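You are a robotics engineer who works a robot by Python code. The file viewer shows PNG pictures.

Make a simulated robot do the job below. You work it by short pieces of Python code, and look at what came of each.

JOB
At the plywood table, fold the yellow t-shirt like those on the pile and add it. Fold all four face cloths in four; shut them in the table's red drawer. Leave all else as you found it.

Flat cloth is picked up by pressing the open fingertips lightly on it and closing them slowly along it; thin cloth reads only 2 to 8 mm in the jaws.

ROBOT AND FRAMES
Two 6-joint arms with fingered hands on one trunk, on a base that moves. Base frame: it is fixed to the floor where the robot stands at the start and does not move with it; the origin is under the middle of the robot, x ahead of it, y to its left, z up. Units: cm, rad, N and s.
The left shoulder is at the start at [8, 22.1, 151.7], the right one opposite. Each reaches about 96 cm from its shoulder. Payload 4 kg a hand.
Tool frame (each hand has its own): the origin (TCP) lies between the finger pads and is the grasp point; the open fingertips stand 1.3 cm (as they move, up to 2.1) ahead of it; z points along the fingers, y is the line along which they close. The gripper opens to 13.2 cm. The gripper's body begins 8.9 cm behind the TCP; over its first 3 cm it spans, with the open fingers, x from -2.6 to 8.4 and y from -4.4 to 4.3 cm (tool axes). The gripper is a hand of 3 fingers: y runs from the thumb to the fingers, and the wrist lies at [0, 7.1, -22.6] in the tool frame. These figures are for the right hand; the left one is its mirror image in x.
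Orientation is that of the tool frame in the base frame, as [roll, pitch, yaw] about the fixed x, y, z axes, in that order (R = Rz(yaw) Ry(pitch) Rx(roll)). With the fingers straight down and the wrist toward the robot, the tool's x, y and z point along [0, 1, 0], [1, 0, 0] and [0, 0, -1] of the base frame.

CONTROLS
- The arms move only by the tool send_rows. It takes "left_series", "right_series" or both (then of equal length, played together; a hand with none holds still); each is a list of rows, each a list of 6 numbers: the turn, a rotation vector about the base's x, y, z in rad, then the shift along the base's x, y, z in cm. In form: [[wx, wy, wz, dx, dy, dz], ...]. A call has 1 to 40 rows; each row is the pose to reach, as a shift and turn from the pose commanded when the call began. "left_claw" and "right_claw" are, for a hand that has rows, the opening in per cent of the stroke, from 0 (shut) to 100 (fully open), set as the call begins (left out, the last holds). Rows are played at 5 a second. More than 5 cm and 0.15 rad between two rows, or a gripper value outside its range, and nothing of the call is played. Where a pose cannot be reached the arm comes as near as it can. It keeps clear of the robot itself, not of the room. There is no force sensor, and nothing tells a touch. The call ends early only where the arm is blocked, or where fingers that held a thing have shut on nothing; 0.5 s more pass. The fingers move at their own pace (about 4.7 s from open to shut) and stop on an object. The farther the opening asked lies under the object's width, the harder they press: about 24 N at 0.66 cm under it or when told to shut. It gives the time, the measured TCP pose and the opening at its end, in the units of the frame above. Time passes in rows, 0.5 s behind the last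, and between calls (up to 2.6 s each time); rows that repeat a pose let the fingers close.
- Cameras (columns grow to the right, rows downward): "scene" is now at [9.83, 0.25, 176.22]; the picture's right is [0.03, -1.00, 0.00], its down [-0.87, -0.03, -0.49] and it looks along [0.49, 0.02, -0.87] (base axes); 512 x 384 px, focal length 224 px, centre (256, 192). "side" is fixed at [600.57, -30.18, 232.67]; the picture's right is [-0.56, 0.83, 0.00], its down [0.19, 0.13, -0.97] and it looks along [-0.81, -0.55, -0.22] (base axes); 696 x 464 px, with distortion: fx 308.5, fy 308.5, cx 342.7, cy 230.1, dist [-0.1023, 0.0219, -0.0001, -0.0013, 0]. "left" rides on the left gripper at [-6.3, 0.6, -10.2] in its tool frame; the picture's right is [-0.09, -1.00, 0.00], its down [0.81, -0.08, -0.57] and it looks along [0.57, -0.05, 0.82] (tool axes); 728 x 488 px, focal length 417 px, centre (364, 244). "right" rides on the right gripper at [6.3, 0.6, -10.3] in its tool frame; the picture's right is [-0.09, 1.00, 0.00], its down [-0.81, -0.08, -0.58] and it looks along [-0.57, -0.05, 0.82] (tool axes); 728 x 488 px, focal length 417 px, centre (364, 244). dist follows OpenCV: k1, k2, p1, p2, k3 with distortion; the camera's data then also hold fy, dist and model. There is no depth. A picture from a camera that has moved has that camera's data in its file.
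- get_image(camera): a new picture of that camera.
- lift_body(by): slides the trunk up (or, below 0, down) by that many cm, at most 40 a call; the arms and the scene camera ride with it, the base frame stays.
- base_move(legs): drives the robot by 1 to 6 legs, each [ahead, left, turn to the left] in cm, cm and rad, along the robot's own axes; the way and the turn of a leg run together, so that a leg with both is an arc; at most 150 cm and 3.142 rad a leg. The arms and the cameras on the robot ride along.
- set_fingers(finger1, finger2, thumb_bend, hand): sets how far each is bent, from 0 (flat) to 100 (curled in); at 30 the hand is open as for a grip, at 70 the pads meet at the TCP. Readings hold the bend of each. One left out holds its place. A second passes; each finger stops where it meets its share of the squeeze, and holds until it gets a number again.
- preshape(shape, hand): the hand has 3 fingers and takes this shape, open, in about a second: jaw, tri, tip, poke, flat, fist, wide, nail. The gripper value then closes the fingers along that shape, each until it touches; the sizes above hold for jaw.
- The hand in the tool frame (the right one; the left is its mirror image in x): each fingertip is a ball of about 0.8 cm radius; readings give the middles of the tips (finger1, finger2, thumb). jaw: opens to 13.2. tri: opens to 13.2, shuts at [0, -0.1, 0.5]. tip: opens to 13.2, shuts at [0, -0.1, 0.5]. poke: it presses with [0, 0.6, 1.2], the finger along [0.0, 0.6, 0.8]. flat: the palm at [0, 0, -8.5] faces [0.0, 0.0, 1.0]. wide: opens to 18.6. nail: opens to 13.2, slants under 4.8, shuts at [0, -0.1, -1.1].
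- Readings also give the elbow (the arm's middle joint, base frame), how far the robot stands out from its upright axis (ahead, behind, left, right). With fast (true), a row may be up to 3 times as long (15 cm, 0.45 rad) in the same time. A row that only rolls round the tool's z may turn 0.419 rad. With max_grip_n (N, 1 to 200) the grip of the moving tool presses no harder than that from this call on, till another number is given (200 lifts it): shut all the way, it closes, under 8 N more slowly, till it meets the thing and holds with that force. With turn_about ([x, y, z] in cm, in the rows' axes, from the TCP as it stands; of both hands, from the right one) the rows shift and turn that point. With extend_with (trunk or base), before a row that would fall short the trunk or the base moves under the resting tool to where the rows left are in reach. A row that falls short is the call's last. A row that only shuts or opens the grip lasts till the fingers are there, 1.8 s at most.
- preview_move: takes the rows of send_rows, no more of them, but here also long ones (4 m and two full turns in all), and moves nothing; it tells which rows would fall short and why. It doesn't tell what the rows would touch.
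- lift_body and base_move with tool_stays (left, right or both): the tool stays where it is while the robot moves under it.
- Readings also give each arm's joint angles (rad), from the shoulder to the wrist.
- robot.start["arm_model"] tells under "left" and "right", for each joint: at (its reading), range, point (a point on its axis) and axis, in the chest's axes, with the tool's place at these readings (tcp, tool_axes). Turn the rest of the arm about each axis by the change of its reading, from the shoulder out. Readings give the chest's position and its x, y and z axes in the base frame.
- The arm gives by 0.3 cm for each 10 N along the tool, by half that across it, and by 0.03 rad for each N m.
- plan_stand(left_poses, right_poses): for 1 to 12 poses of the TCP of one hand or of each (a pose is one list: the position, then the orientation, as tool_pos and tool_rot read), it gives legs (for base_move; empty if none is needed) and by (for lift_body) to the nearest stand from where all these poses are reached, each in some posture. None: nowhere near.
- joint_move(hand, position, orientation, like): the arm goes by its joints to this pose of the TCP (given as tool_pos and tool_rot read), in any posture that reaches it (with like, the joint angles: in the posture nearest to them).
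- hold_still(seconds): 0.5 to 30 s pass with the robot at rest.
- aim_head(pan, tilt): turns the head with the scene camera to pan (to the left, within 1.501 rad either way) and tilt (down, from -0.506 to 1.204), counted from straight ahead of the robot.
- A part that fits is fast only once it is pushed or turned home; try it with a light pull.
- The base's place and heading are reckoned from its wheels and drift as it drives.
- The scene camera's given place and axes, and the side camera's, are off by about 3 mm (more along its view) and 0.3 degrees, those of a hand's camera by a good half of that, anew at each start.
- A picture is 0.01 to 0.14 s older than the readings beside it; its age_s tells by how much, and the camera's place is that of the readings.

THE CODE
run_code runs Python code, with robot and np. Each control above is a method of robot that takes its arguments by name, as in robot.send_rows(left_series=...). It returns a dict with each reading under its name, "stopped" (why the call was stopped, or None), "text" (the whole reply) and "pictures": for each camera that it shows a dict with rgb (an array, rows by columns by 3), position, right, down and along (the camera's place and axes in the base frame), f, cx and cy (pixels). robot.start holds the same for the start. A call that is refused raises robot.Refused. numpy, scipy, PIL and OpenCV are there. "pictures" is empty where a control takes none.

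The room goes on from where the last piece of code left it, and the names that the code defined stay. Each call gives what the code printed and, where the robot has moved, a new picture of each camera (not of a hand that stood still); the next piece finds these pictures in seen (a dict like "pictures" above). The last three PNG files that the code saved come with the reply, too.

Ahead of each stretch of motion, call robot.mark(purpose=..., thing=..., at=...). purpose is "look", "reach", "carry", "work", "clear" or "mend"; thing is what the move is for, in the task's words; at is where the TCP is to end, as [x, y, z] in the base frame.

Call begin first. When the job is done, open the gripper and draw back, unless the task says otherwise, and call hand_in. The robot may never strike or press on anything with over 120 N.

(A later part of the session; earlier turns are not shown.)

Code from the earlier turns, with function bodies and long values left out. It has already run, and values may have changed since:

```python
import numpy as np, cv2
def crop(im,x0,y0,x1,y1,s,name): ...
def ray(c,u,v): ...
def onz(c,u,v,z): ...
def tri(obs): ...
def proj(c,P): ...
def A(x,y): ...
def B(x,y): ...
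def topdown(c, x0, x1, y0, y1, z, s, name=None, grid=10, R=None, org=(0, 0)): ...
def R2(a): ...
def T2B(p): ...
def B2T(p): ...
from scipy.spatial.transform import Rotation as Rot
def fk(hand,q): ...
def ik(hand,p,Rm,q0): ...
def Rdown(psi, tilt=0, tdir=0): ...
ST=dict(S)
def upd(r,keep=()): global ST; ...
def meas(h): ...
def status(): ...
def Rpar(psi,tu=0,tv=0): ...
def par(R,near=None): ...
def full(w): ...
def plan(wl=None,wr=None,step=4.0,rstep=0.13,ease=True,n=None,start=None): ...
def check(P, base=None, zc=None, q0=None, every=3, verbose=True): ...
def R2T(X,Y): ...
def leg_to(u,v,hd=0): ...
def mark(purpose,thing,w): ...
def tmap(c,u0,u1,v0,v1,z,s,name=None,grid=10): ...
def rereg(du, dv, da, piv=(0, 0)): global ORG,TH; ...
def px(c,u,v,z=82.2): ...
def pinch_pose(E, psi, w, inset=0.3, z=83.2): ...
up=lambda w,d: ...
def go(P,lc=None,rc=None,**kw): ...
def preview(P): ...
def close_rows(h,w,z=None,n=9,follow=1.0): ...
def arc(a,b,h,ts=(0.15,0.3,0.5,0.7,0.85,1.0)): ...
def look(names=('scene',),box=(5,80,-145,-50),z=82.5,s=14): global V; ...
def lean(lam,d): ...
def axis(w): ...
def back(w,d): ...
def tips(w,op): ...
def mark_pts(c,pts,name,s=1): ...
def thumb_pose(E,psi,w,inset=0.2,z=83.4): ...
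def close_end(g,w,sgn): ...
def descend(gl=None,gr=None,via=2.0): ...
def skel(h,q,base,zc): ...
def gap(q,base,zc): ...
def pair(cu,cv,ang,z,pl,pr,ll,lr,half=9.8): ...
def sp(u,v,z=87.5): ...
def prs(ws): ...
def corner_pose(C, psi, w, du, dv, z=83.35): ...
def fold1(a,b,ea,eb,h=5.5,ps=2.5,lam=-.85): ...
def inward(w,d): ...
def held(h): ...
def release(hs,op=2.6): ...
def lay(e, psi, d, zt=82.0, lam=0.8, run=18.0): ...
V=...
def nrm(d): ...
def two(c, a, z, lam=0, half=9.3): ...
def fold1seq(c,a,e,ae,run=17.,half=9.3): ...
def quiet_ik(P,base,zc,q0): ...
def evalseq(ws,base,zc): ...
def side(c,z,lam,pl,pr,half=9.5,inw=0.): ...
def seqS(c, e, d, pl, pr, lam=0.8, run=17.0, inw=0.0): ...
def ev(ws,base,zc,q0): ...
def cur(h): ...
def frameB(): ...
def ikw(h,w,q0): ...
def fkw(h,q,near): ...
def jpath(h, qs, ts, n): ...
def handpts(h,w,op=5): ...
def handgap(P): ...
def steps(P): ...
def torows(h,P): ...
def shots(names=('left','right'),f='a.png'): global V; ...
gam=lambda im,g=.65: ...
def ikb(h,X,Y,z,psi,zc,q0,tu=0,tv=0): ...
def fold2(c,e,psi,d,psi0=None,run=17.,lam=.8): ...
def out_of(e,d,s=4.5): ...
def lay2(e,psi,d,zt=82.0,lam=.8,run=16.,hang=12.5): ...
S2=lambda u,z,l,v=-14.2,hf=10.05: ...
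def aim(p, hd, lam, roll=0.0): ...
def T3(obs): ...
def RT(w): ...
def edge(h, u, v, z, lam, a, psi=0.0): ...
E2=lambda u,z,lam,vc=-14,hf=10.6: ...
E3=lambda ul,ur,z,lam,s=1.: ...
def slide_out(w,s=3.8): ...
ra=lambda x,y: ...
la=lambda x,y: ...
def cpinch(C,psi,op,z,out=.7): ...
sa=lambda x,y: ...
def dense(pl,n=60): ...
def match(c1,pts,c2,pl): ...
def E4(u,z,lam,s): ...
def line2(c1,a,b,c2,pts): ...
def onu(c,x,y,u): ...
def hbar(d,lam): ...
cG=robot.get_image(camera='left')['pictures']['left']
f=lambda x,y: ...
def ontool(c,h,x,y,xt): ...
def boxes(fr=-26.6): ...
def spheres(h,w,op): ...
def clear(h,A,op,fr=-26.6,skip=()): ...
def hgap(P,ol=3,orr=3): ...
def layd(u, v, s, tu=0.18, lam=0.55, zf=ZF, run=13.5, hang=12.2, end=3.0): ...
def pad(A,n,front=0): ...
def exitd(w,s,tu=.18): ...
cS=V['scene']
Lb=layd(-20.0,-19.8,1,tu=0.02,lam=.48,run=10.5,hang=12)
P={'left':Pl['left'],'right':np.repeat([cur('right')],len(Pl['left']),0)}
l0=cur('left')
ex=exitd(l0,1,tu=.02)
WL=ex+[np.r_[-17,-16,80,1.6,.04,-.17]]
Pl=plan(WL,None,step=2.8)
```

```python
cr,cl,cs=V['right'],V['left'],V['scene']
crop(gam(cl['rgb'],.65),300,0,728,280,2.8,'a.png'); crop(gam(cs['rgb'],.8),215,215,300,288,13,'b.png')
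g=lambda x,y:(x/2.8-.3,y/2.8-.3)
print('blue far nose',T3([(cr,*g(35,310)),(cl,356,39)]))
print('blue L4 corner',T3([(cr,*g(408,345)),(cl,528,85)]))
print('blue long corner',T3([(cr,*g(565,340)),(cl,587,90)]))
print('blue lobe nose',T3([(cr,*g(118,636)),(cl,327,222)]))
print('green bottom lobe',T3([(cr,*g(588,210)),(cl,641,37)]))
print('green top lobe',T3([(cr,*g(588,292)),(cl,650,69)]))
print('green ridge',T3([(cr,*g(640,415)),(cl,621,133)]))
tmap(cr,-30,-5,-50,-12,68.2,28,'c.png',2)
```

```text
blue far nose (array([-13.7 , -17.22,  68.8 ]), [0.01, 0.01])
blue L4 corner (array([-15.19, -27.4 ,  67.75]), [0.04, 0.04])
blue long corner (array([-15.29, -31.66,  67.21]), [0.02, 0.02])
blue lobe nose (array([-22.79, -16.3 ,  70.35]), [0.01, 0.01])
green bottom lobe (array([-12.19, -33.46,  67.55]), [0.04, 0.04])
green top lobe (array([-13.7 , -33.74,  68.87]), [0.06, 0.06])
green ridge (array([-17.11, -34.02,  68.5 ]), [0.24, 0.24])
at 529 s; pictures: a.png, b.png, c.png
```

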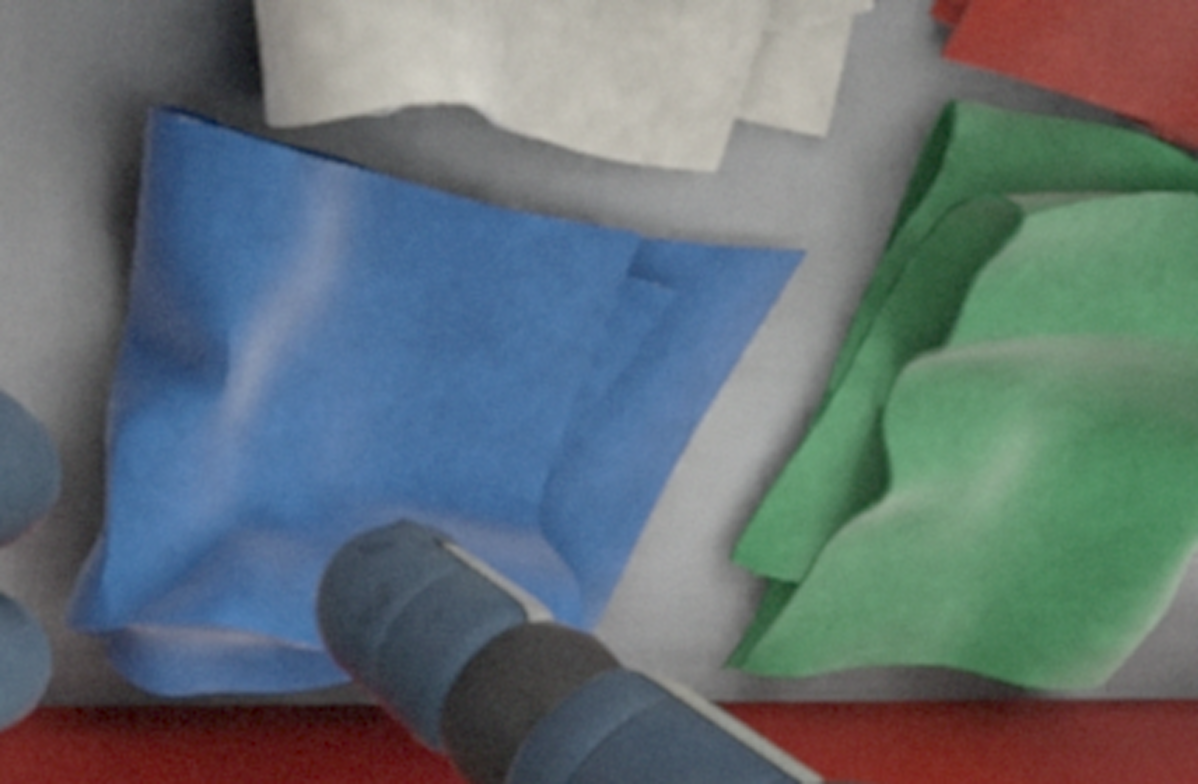

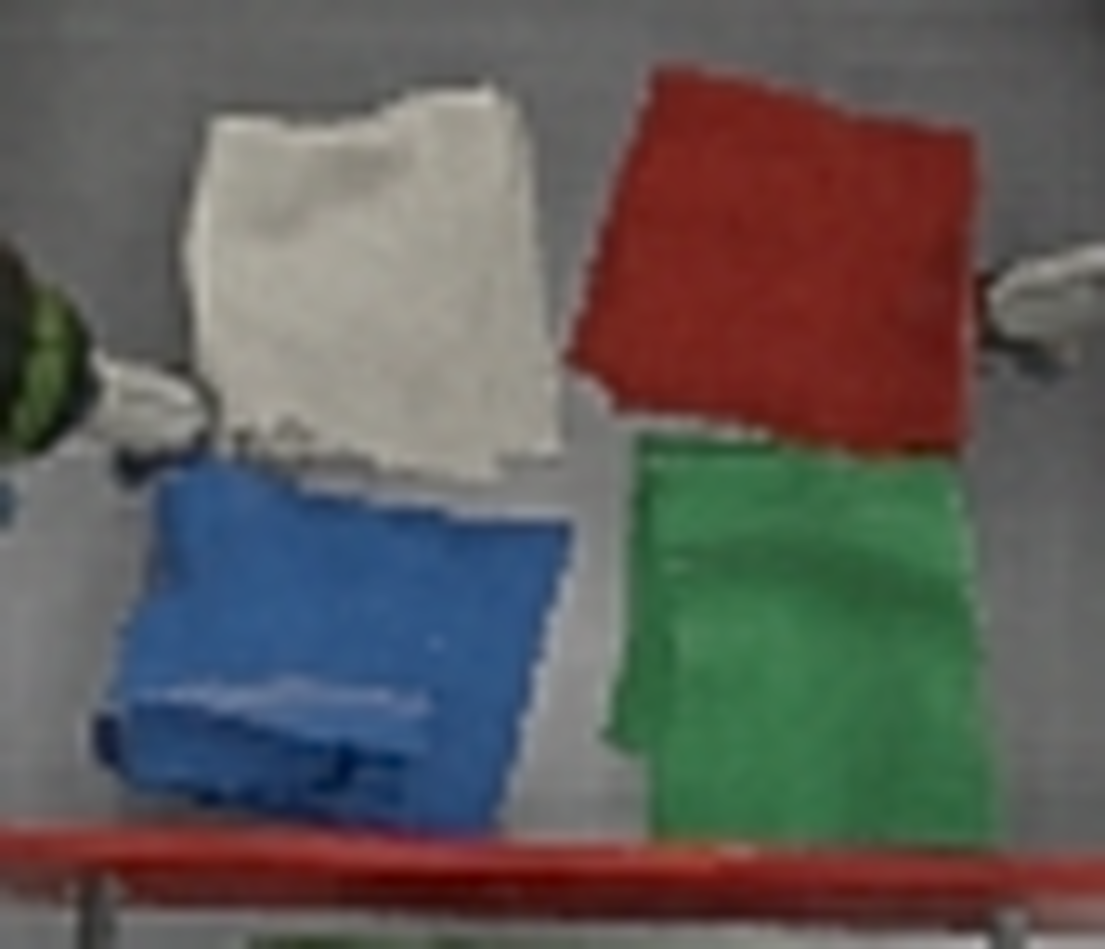

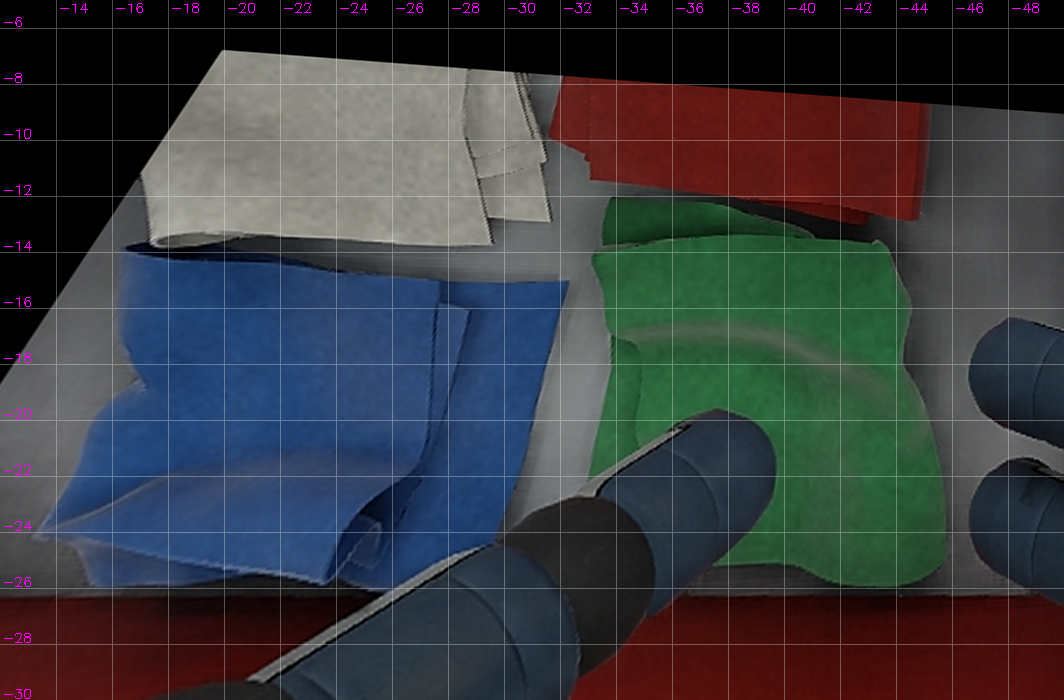

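```python
h_=lambda x,y:(215+x/13-.5,215+y/13-.5)
for s in ((425,712),(420,745),(400,770),(395,795)): print(s,T3([(cr,*g(410,692)),(cs,*h_(*s))]))
print('ridge by left cam',line2(cr,g(118,636),g(410,692),cl,[(330,222),(370,226),(412,231)]))
match(cr,[g(455,582),g(420,620),g(410,660)],cl,[(300+545/2.8,500/2.8),(300+540/2.8,525/2.8),(300+570/2.8,570/2.8),(300+582/2.8,620/2.8)])
crop(gam(cr['rgb'],.6),0,100,220,270,5.4,'a.png')
```

```text
(425, 712) (array([-22.49, -27.46,  72.5 ]), [0.6, 0.6])
(420, 745) (array([-23.12, -27.1 ,  71.87]), [0.26, 0.26])
(400, 770) (array([-23.69, -26.41,  71.1 ]), [0.16, 0.16])
(395, 795) (array([-24.17, -26.1 ,  70.6 ]), [0.09, 0.09])
ridge by left cam [array([-22.68, -16.44,  70.51]), array([-22.61, -18.6 ,  71.01]), array([-22.71, -20.95,  71.34])]
(162.2, 207.55714285714285) [497. 194.] (array([-21.59, -27.06,  68.65]), [0.0, 0.0])
(149.7, 221.12857142857143) [505. 212.] (array([-21.96, -26.97,  70.28]), [0.0, 0.0])
(146.12857142857143, 235.4142857142857) [508. 221.] (array([-22.52, -26.95,  70.98]), [0.26, 0.26])
at 529 s; pictures: a.png
```

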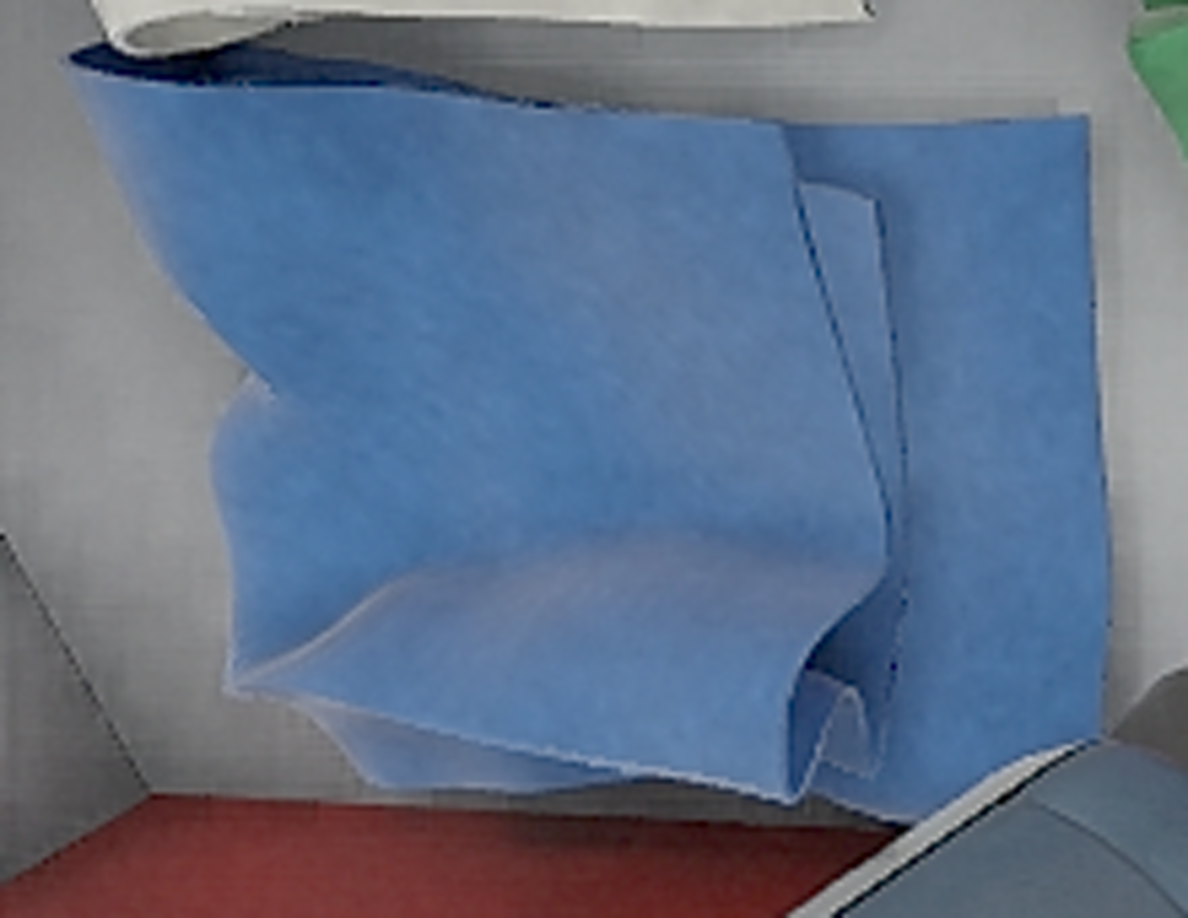

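```python
ZF=67.2
WL=[np.r_[-19.8,-21,77,1.42,-.04,-.06],np.r_[-21,-22.3,72.8,1.36,-.08,0],np.r_[-22.3,-22.3,70.3,1.36,-.08,0],np.r_[-23.6,-22.3,69.15,1.36,-.08,0]]
Pl=plan(WL,None,step=1.8); check(Pl,every=3); clear('left',Pl['left'],4.6); print(tips(WL[1],4.6),tips(WL[-1],4.6))
upw=[np.r_[-23.4,-22.2,72,1.36,-.06,0],np.r_[-20,-18,81,1.45,.05,-.12]]
Pu=plan(upw,None,start={'left':WL[-1]},step=3); clear('left',Pu['left'],4.6)
preview({'left':np.vstack([Pl['left'],Pu['left']])})
```

```text
l 0 [-17.26 -16.51  79.89   1.58   0.03  -0.16] [ 0.14 -0.4   1.89  0.85 -1.6   1.4 ] e 0.00 m 0.41
l 3 [-19.26 -20.21  77.94   1.45  -0.02  -0.08] [-0.1  -0.39  1.85  0.78 -1.52  1.48] e 0.00 m 0.49
l 6 [-20.78 -22.26  73.45   1.36  -0.08  -0.  ] [-0.26 -0.34  1.69  0.73 -1.43  1.51] e 0.00 m 0.57
l 9 [-23.13 -22.3   69.49   1.36  -0.08   0.  ] [-0.29 -0.35  1.57  0.75 -1.32  1.45] e 0.00 m 0.69
l 10 [-23.6  -22.3   69.15   1.36  -0.08   0.  ] [-0.3  -0.36  1.57  0.75 -1.31  1.44] e 0.00 m 0.70
left n 11 worst 0.00 margin 0.41 maxdq 0.09 elbow z 107
left clear {'table': (12.0, 6, 13), 'wallL': (3.2, 0, 1), 'wallR': (24.4, 10, 10), 'front': (0.0, 10, 12), 'floor': (0.5, 10, 4), 'bar': (4.6, 10, 10)}
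[[-21.55 -18.97  72.34]
 [-19.21 -19.47  72.16]
 [-21.69 -25.38  72.43]] [[-24.15 -18.97  68.69]
 [-21.81 -19.47  68.51]
 [-24.29 -25.38  68.78]]
left clear {'table': (14.7, 1, 13), 'wallL': (5.1, 6, 1), 'wallR': (24.4, 0, 10), 'front': (0.4, 0, 12), 'floor': (1.4, 0, 4), 'bar': (4.7, 0, 10)}
every row is in reach
at 529 s; pictures: scene, side
```

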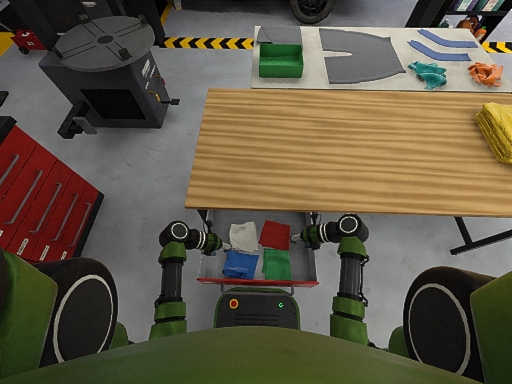

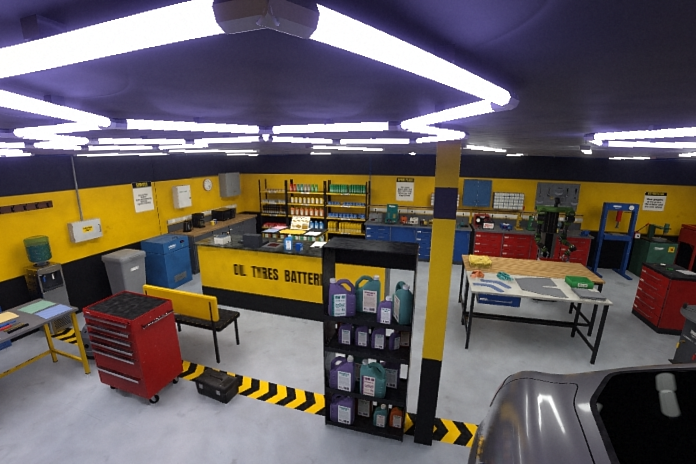

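```python
for w in WL[1:]: w[4]=-.14
WL[-1][:3]=[-23.4,-22.3,69.15]
Pl=plan(WL,None,step=1.8); clear('left',Pl['left'],4.6)
if preview(Pl):
    mark('work','blue face cloth',WL[-1]); go(Pl,lc=4.6/.132); status()
    shots(('right','left')); crop(gam(V['right']['rgb'],.6),0,80,240,280,5,'b.png')
```

```text
left clear {'table': (11.4, 6, 13), 'wallL': (3.2, 0, 1), 'wallR': (24.4, 10, 10), 'front': (0.8, 10, 12), 'floor': (0.4, 10, 4), 'bar': (5.1, 10, 10)}
every row is in reach
t 531.5 base(T) [-48.52 -31.32] 0.005 chest z 143.51
left T [-23.43 -22.3   69.19] psi 1.36 tilt [-0.14  0.  ] w 4.64 dz cmd 0.04 q [-0.27 -0.32  1.54  0.75 -1.37  1.47]
right T [-14.06 -47.43  84.09] psi -1.56 tilt [0.08 0.2 ] w 2.59 dz cmd 0.09 q [ 0.21 -0.34  1.96  0.9  -1.72  1.42]
at 532 s; pictures: scene, left, side, a.png, b.png
```

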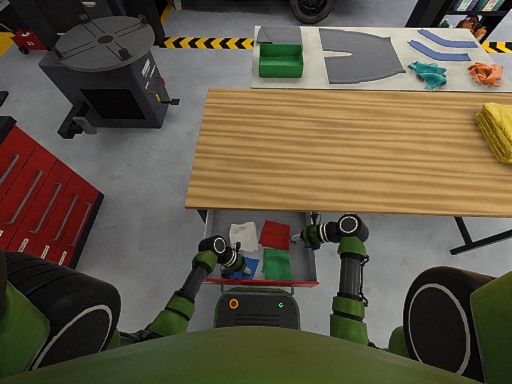

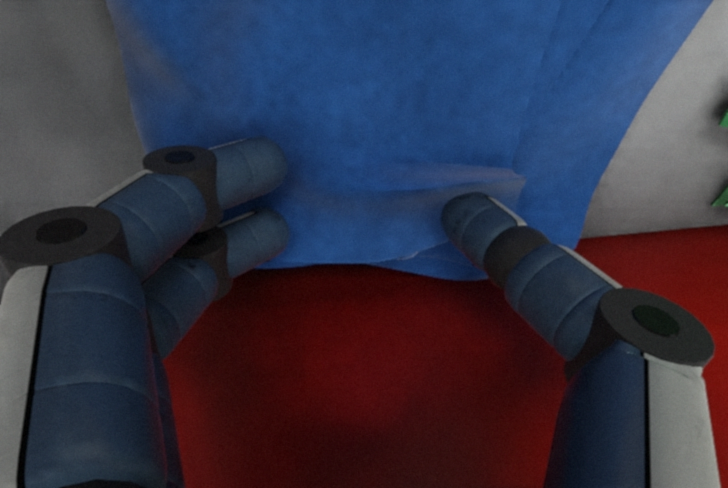

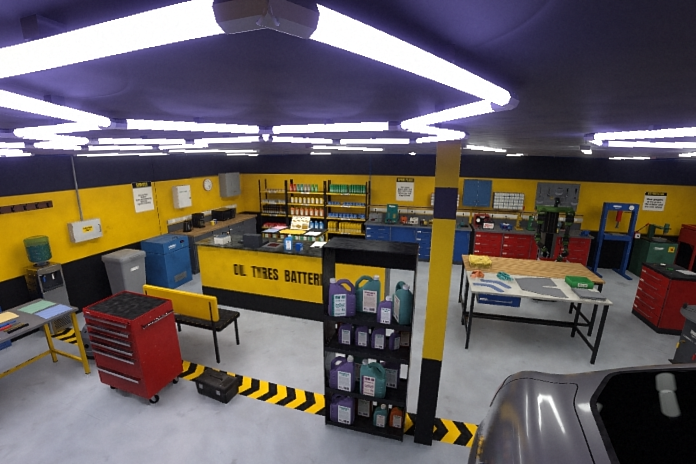

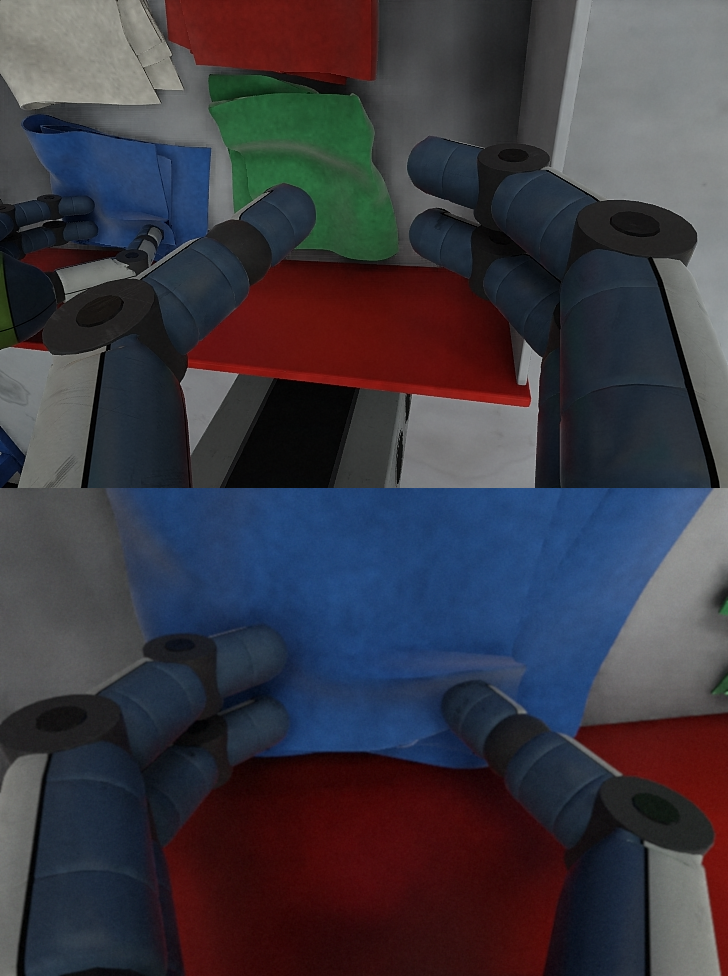

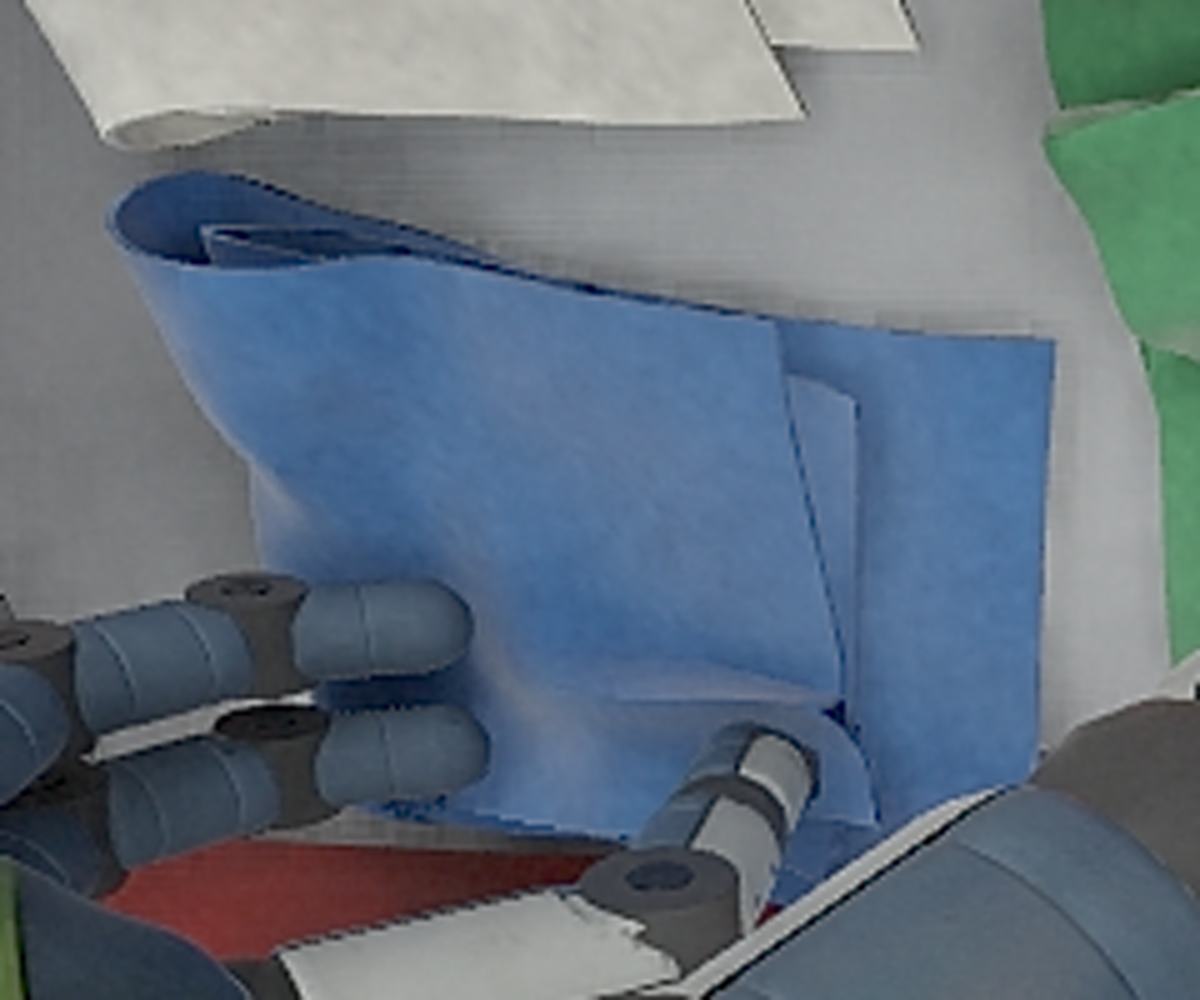

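```python
WL=[np.r_[-22.6,-22.25,69.0,1.41,-.12,0],np.r_[-21.6,-22.1,69.0,1.5,-.08,0]]
Pl=plan(WL,None,n=4,ease=False)
Pu=plan([np.r_[-21.6,-22.1,72,1.5,-.05,0],np.r_[-18.5,-17,80.5,1.55,.04,-.15]],None,start={'left':WL[-1]},step=3)
clear('left',np.vstack([Pl['left'],Pu['left']]),4.6)
mark('work','blue face cloth',WL[-1]); go(Pl)
mark('clear','blue face cloth',Pu['left'][-1]); go(Pu); status()
shots(('right','left')); crop(gam(V['right']['rgb'],.6),0,80,240,280,5,'b.png'); tmap(V['scene'],-30,10,-60,-5,68.0,16,'c.png',5)
```

```text
left clear {'table': (12.6, 3, 13), 'wallL': (4.0, 10, 1), 'wallR': (24.4, 0, 10), 'front': (1.2, 0, 12), 'floor': (0.3, 0, 4), 'bar': (5.8, 0, 10)}
t 534.8 base(T) [-48.52 -31.32] 0.005 chest z 143.51
left T [-18.56 -17.    80.52] psi 1.54 tilt [ 0.04 -0.15] w 4.67 dz cmd 0.02 q [ 0.12 -0.43  1.94  0.84 -1.61  1.39]
right T [-14.05 -47.43  84.09] psi -1.56 tilt [0.08 0.2 ] w 2.59 dz cmd 0.09 q [ 0.21 -0.34  1.96  0.9  -1.72  1.42]
at 535 s; pictures: scene, left, side, a.png, b.png, c.png
```

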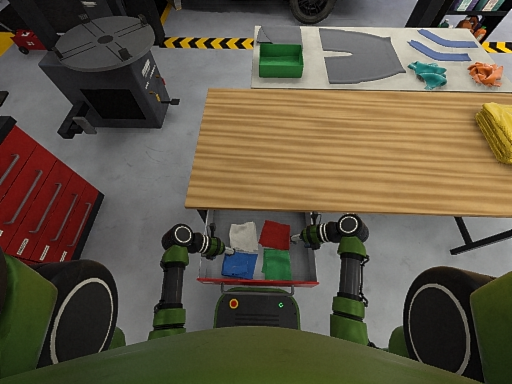

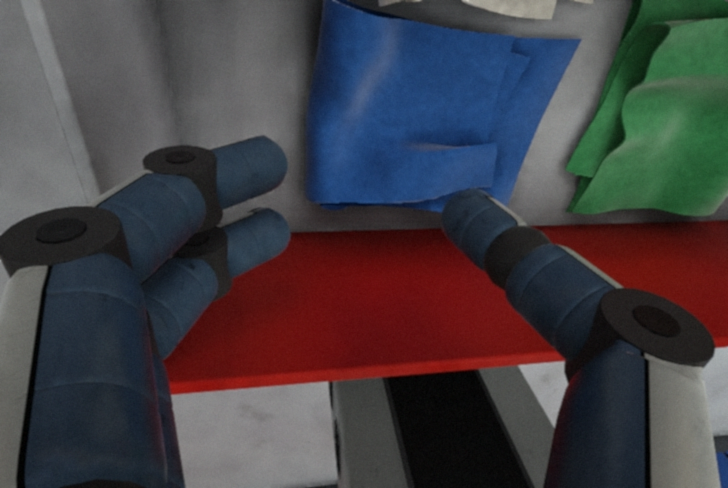

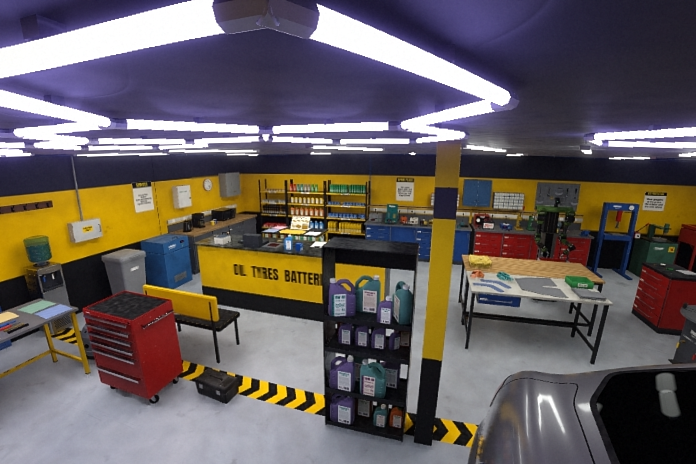

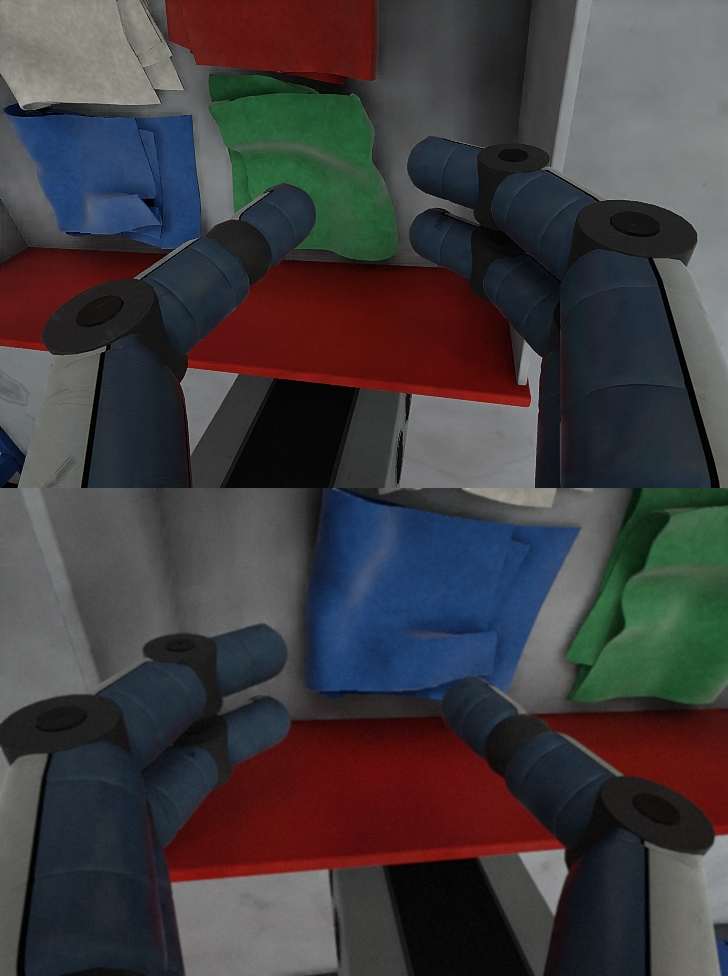

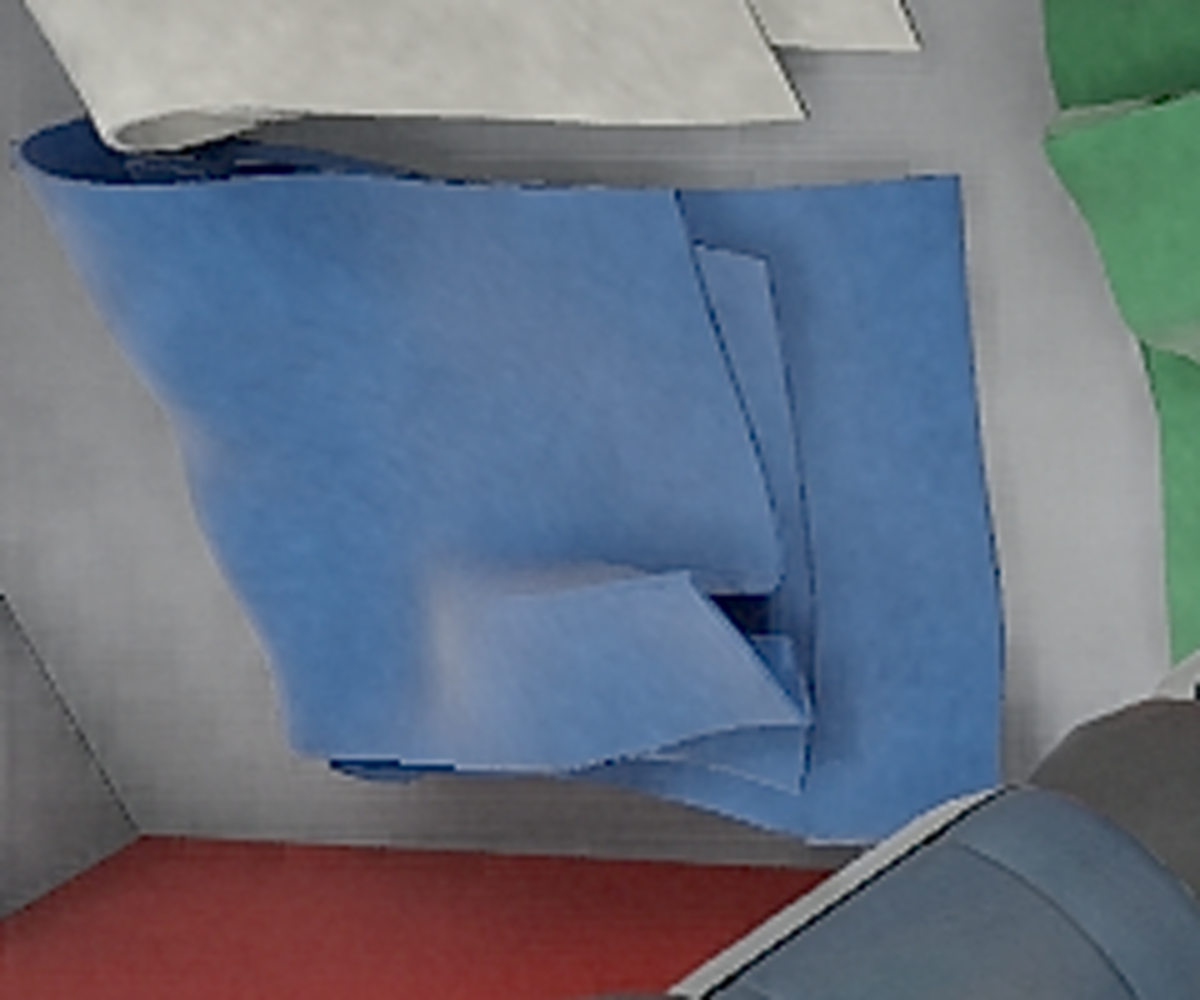

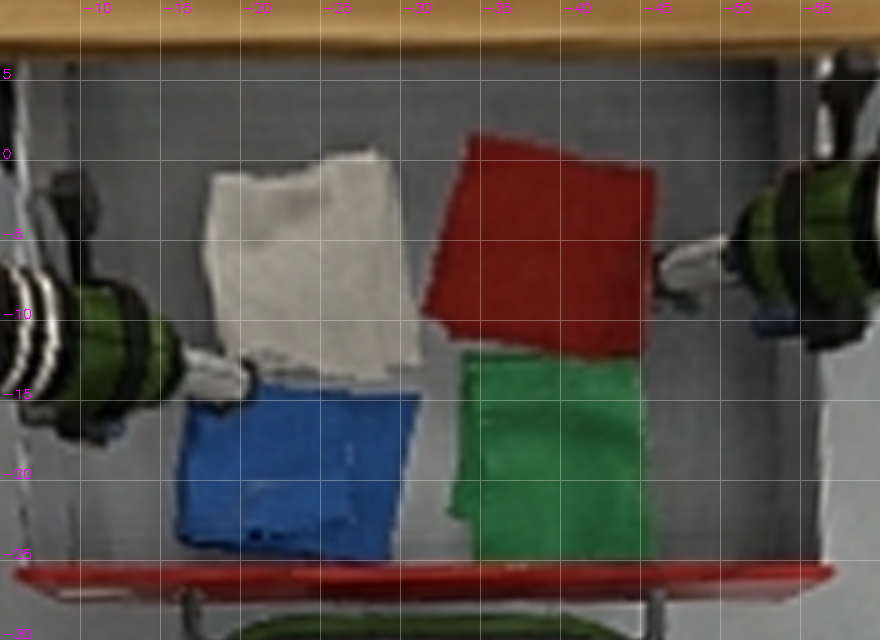

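```python
cF=V['scene']; cFr=V['right']
print('front top now',T3([(cF,170+893/6-.5,185+594/6-.5),(cFr,530,405)]))
D0=28.85
wH=hbar(D0,.72); pre=wH.copy(); pre[:3]-=3.6*RT(wH)[:,2]
WL=[np.r_[-21,-19.5,84,1.05,.3,-.1],np.r_[-26.5,-24.5,84,.5,.56,-.03],np.r_[-32.3,-28.6,80.3,.08,.68,0],pre,wH]
Pl=plan(WL,None,step=2.8,rstep=.12); n=len(Pl['left']); check(Pl,every=2); clear('left',Pl['left'],3.6,skip=('floor',))
Pr=plan(None,[np.r_[-12,-56,90,-1.5,.2,.15]],n=8)
P={'left':Pl['left'],'right':pad(Pr['right'],n)}; check(Pr,verbose=False); print(hgap(P)); steps(P); preview(P)
```

```text
front top now (array([-27.33, -54.03,  78.89]), [0.02, 0.02])
l 0 [-18.6  -17.11  80.86   1.52   0.06  -0.15] [ 0.11 -0.45  1.95  0.84 -1.61  1.37] e 0.00 m 0.40
l 2 [-19.28 -17.83  82.56   1.34   0.15  -0.13] [ 0.06 -0.5   2.04  0.8  -1.63  1.23] e 0.00 m 0.38
l 4 [-20.46 -18.98  83.86   1.13   0.26  -0.11] [-0.06 -0.56  2.12  0.73 -1.6   1.09] e 0.00 m 0.40
l 6 [-21.98 -20.45  84.     0.92   0.36  -0.08] [-0.25 -0.63  2.17  0.63 -1.5   1.01] e 0.00 m 0.40
l 8 [-24.06 -22.4   84.     0.71   0.47  -0.05] [-0.59 -0.68  2.19  0.47 -1.34  1.1 ] e 0.00 m 0.37
l 10 [-26.54 -24.53  84.     0.5    0.56  -0.03] [-1.   -0.68  2.19  0.26 -1.28  1.35] e 0.00 m 0.37
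l 12 [-29.7  -26.7   82.9    0.27   0.63  -0.01] [-1.37 -0.61  2.13  0.09 -1.36  1.57] e 0.00 m 0.43
l 14 [-32.49 -28.85  79.52   0.06   0.69   0.  ] [-1.62 -0.49  1.96  0.01 -1.43  1.66] e 0.00 m 0.25
l 16 [-32.6  -29.5   74.15   0.     0.72   0.  ] [-1.66 -0.42  1.75 -0.02 -1.33  1.66] e 0.00 m 0.21
l 18 [-30.54 -29.5   72.34   0.     0.72   0.  ] [-1.55 -0.41  1.68 -0.02 -1.27  1.56] e 0.00 m 0.31
left n 19 worst 0.00 margin 0.21 maxdq 0.21 elbow z 108
left clear {'table': (14.2, 0, 13), 'wallL': (4.6, 0, 1), 'wallR': (18.2, 18, 13), 'front': (-0.3, 18, 0), 'bar': (0.7, 17, 0)}
right n 8 worst 0.00 margin 0.01 maxdq 0.05 elbow z 106
[21. 22. 23. 24. 26. 26. 26. 25. 24. 24. 24. 24. 25. 26. 27. 28. 28. 27. 27.]
left max step 2.76 cm 0.122 rad
right max step 1.77 cm 0.026 rad
every row is in reach
at 535 s; pictures: scene, side
```

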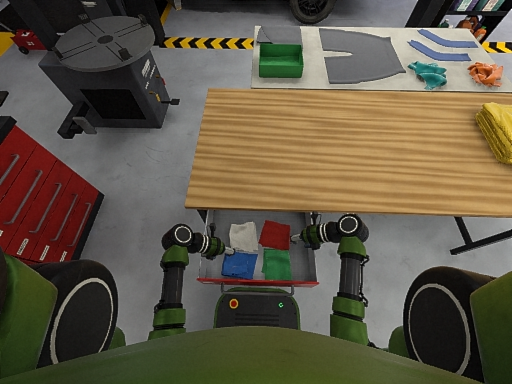

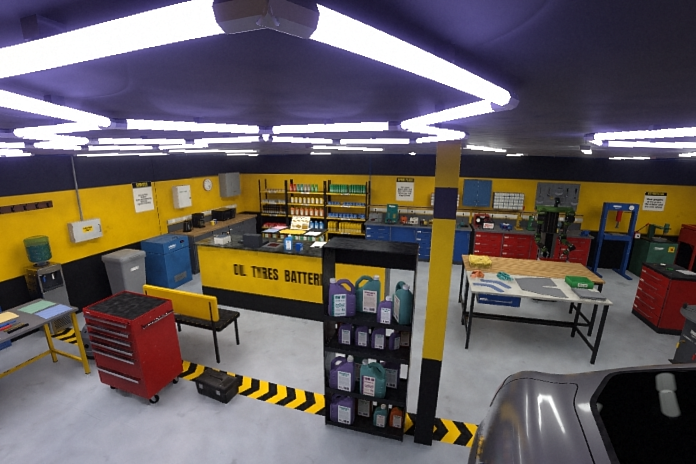

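```python
D0=29.1
wH=hbar(D0,.72); pre=wH.copy(); pre[:3]-=3.6*RT(wH)[:,2]
WL=[np.r_[-21,-19.5,84,1.05,.3,-.1],np.r_[-26.5,-24.5,84,.5,.56,-.03],np.r_[-32.5,-28.6,80.3,.08,.68,0],pre,wH]
Pl=plan(WL,None,step=2.8,rstep=.12); n=len(Pl['left']); clear('left',Pl['left'],3.0,fr=-26.85,skip=('floor',))
Pr=plan(None,[np.r_[-12,-55,89,-1.57,.3,.15]],n=8); check(Pr,verbose=False)
P={'left':Pl['left'],'right':pad(Pr['right'],n)}
if preview(P):
    mark('reach','red drawer',wH); r=go(P,lc=3.0/.132); status(); shots(('left',))
```

```text
left clear {'table': (14.2, 0, 13), 'wallL': (4.9, 0, 1), 'wallR': (18.2, 18, 13), 'front': (-0.1, 18, 0), 'bar': (0.4, 17, 0)}
right n 8 worst 0.00 margin 0.15 maxdq 0.05 elbow z 107
every row is in reach
t 540.1 base(T) [-48.52 -31.32] 0.005 chest z 143.51
left T [-31.04 -29.56  72.43] psi -0.00 tilt [0.73 0.  ] w 2.94 dz cmd 0.09 q [-1.57 -0.41  1.68 -0.03 -1.28  1.58]
right T [-12.07 -54.97  89.09] psi -1.57 tilt [0.3  0.15] w 2.59 dz cmd 0.09 q [ 0.49 -0.35  2.1   0.91 -1.85  1.18]
at 540 s; pictures: scene, right, left, side, a.png
```

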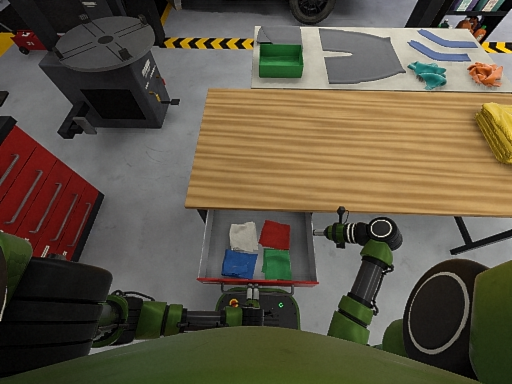

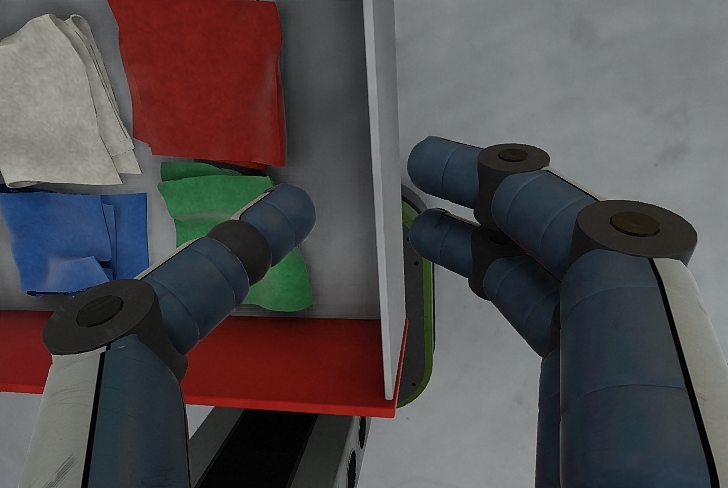

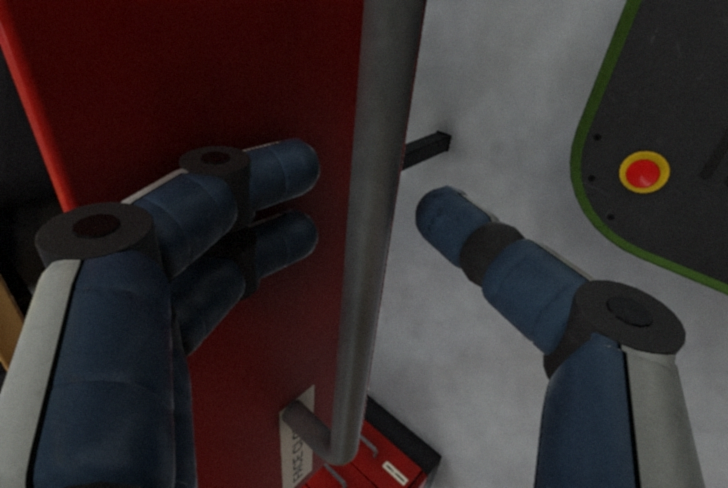

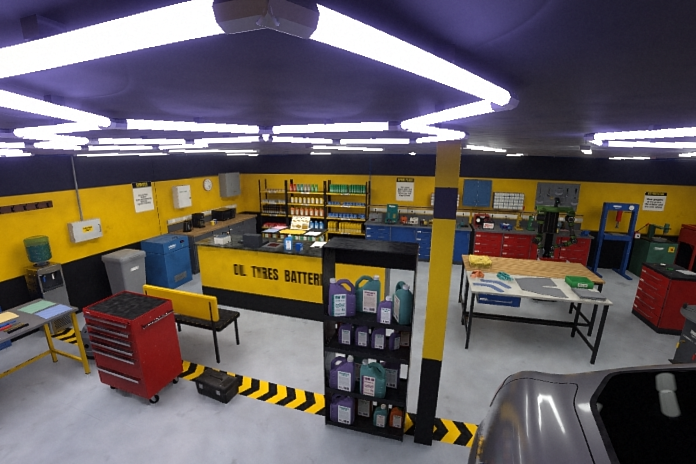

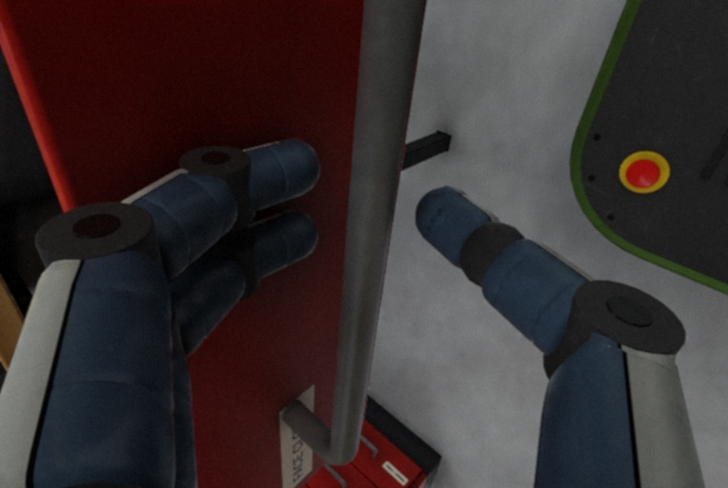

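```python
cLast=V['scene']
ds=[28.6,27.6,26,24,21.7,19.3,16.9,14.5,12.1,9.7,7.5,5.5,3.8,2.4,1.3,.5,0]
P={'left':np.array([hbar(d,1.05-.0113*d) for d in ds])}
if preview(P):
    mark('work','red drawer',P['left'][-1]); go({'left':np.array([wH])},lc=0); r=go(P); print(r['stopped']); status(); print(held('left'))
    shots(('left',)); crop(V['scene']['rgb'],180,185,330,250,7,'b.png')
```

```text
every row is in reach
None
t 546.3 base(T) [-48.52 -31.32] 0.005 chest z 143.51
left T [ -2.48 -29.29  72.32] psi -0.00 tilt [1.04 0.  ] w 0.0 dz cmd -0.20 q [-0.73 -0.11  1.31 -0.28 -0.96  0.86]
right T [-12.09 -55.01  89.1 ] psi -1.57 tilt [0.31 0.15] w 2.59 dz cmd 0.10 q [ 0.49 -0.35  2.1   0.91 -1.85  1.18]
[-0.18 -0.28]
at 546 s; pictures: scene, left, side, a.png, b.png
```

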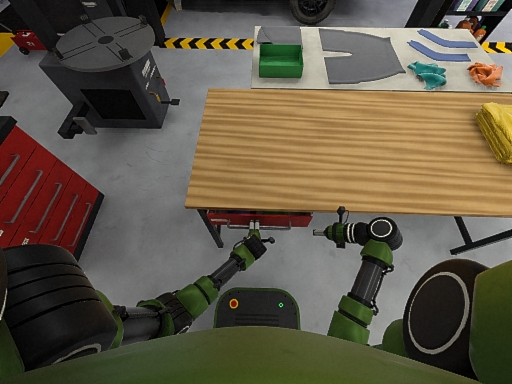

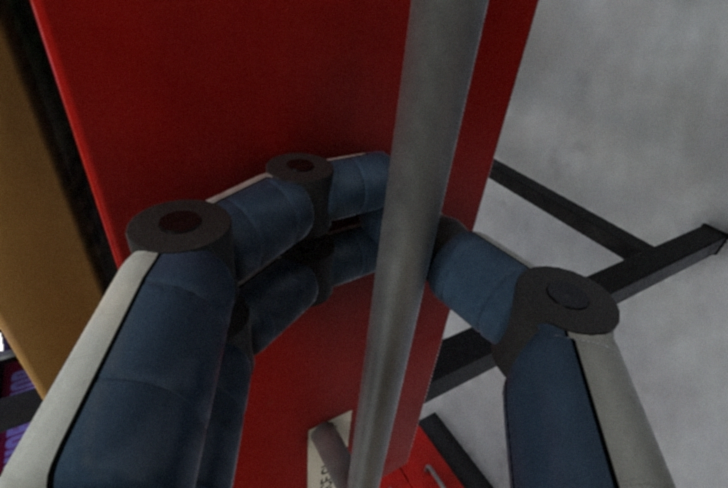

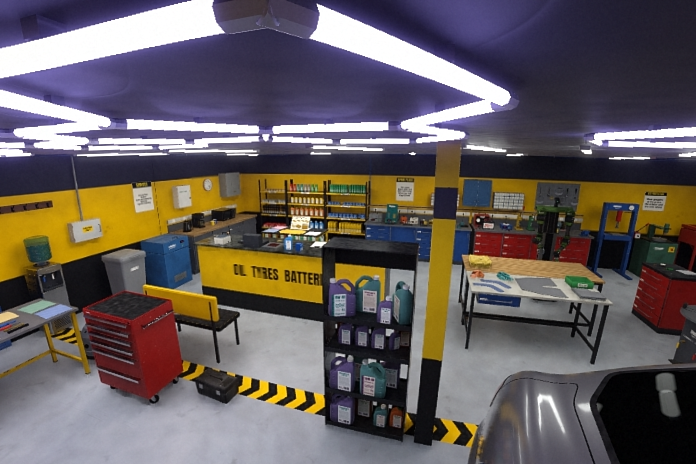

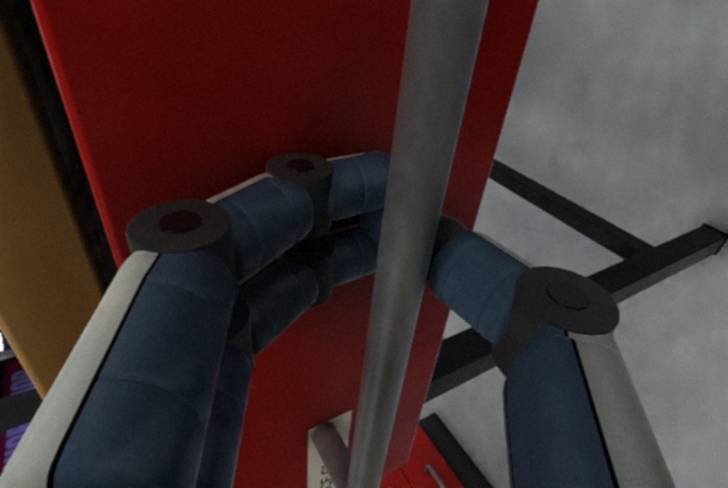

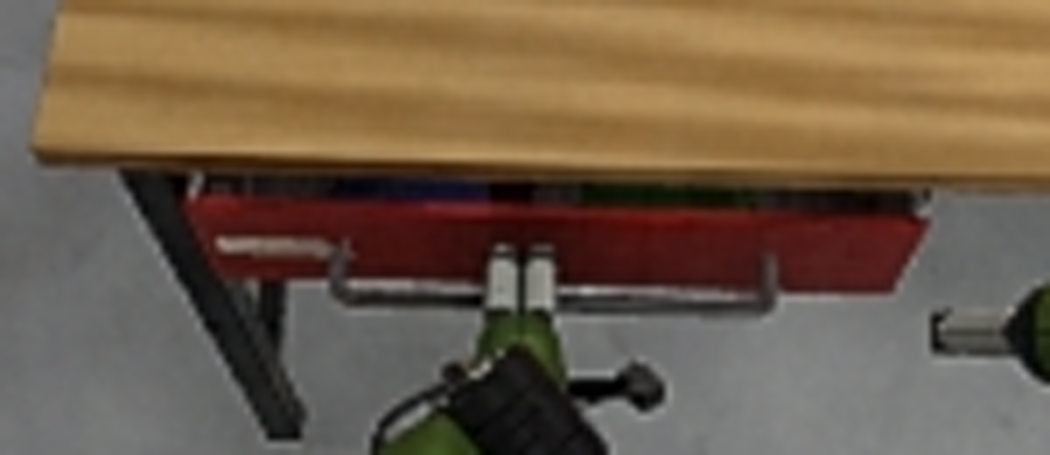

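```python
def onv(c,x,y,v):
    o,d=ray(c,x,y); a=B2T(o); b=B2T(o+d); return a+(b-a)*(v-a[1])/(b[1]-a[1])
c=V['left']; print(onv(c,352,410,-18.18),onv(cG,329,387,-18.18))
print(px(V['scene'],180+650/7-.5,185+305/7-.5,72.87),px(cS,180+650/7-.5,185+267/7-.5,72.87))
print(cur('left'),B2T(np.array(ST['left_tool_pos'])), [B2T(np.array(ST['left_tool_pos'])+Rot.from_euler('xyz',ST['left_tool_rot']).as_matrix()@np.array(t)).round(2) for t in ST['left_fingertips']])
```

```text
[ -1.71 -18.18  71.41] [  1.14 -18.18  71.66]
[ -4.15 -37.39  72.87] [ -1.37 -37.4   72.87]
[ -1.54 -29.5   72.52   0.     1.05   0.  ] [ -2.48 -29.29  72.32] [array([ -2.48, -30.53,  72.16]), array([ -2.35, -28.12,  72.1 ]), array([ -2.55, -29.27,  71.5 ])]
at 546 s; pictures: none, as the robot has not moved
```

```python
P={'left':np.array([hbar(d,1.05) for d in (-.8,-1.7,-2.4,-2.9,-3.2)])}
mark('work','red drawer',P['left'][-1]); r=go(P); print(r['stopped']); status()
shots(('left',)); crop(V['scene']['rgb'],180,185,330,250,7,'b.png')
print('lag',P['left'][-1][0]-B2T(np.array(ST['left_tool_pos']))[0])
```

```text
None
t 547.6 base(T) [-48.52 -31.32] 0.005 chest z 143.51
left T [  0.38 -29.29  72.32] psi -0.00 tilt [1.04 0.01] w 0.0 dz cmd -0.20 q [-0.67 -0.05  1.25 -0.26 -0.95  0.8 ]
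right T [-12.11 -55.01  89.13] psi -1.57 tilt [0.31 0.15] w 2.59 dz cmd 0.13 q [ 0.49 -0.35  2.1   0.91 -1.85  1.18]
lag 1.2805416031441483
at 548 s; pictures: scene, left, side, a.png, b.png
```

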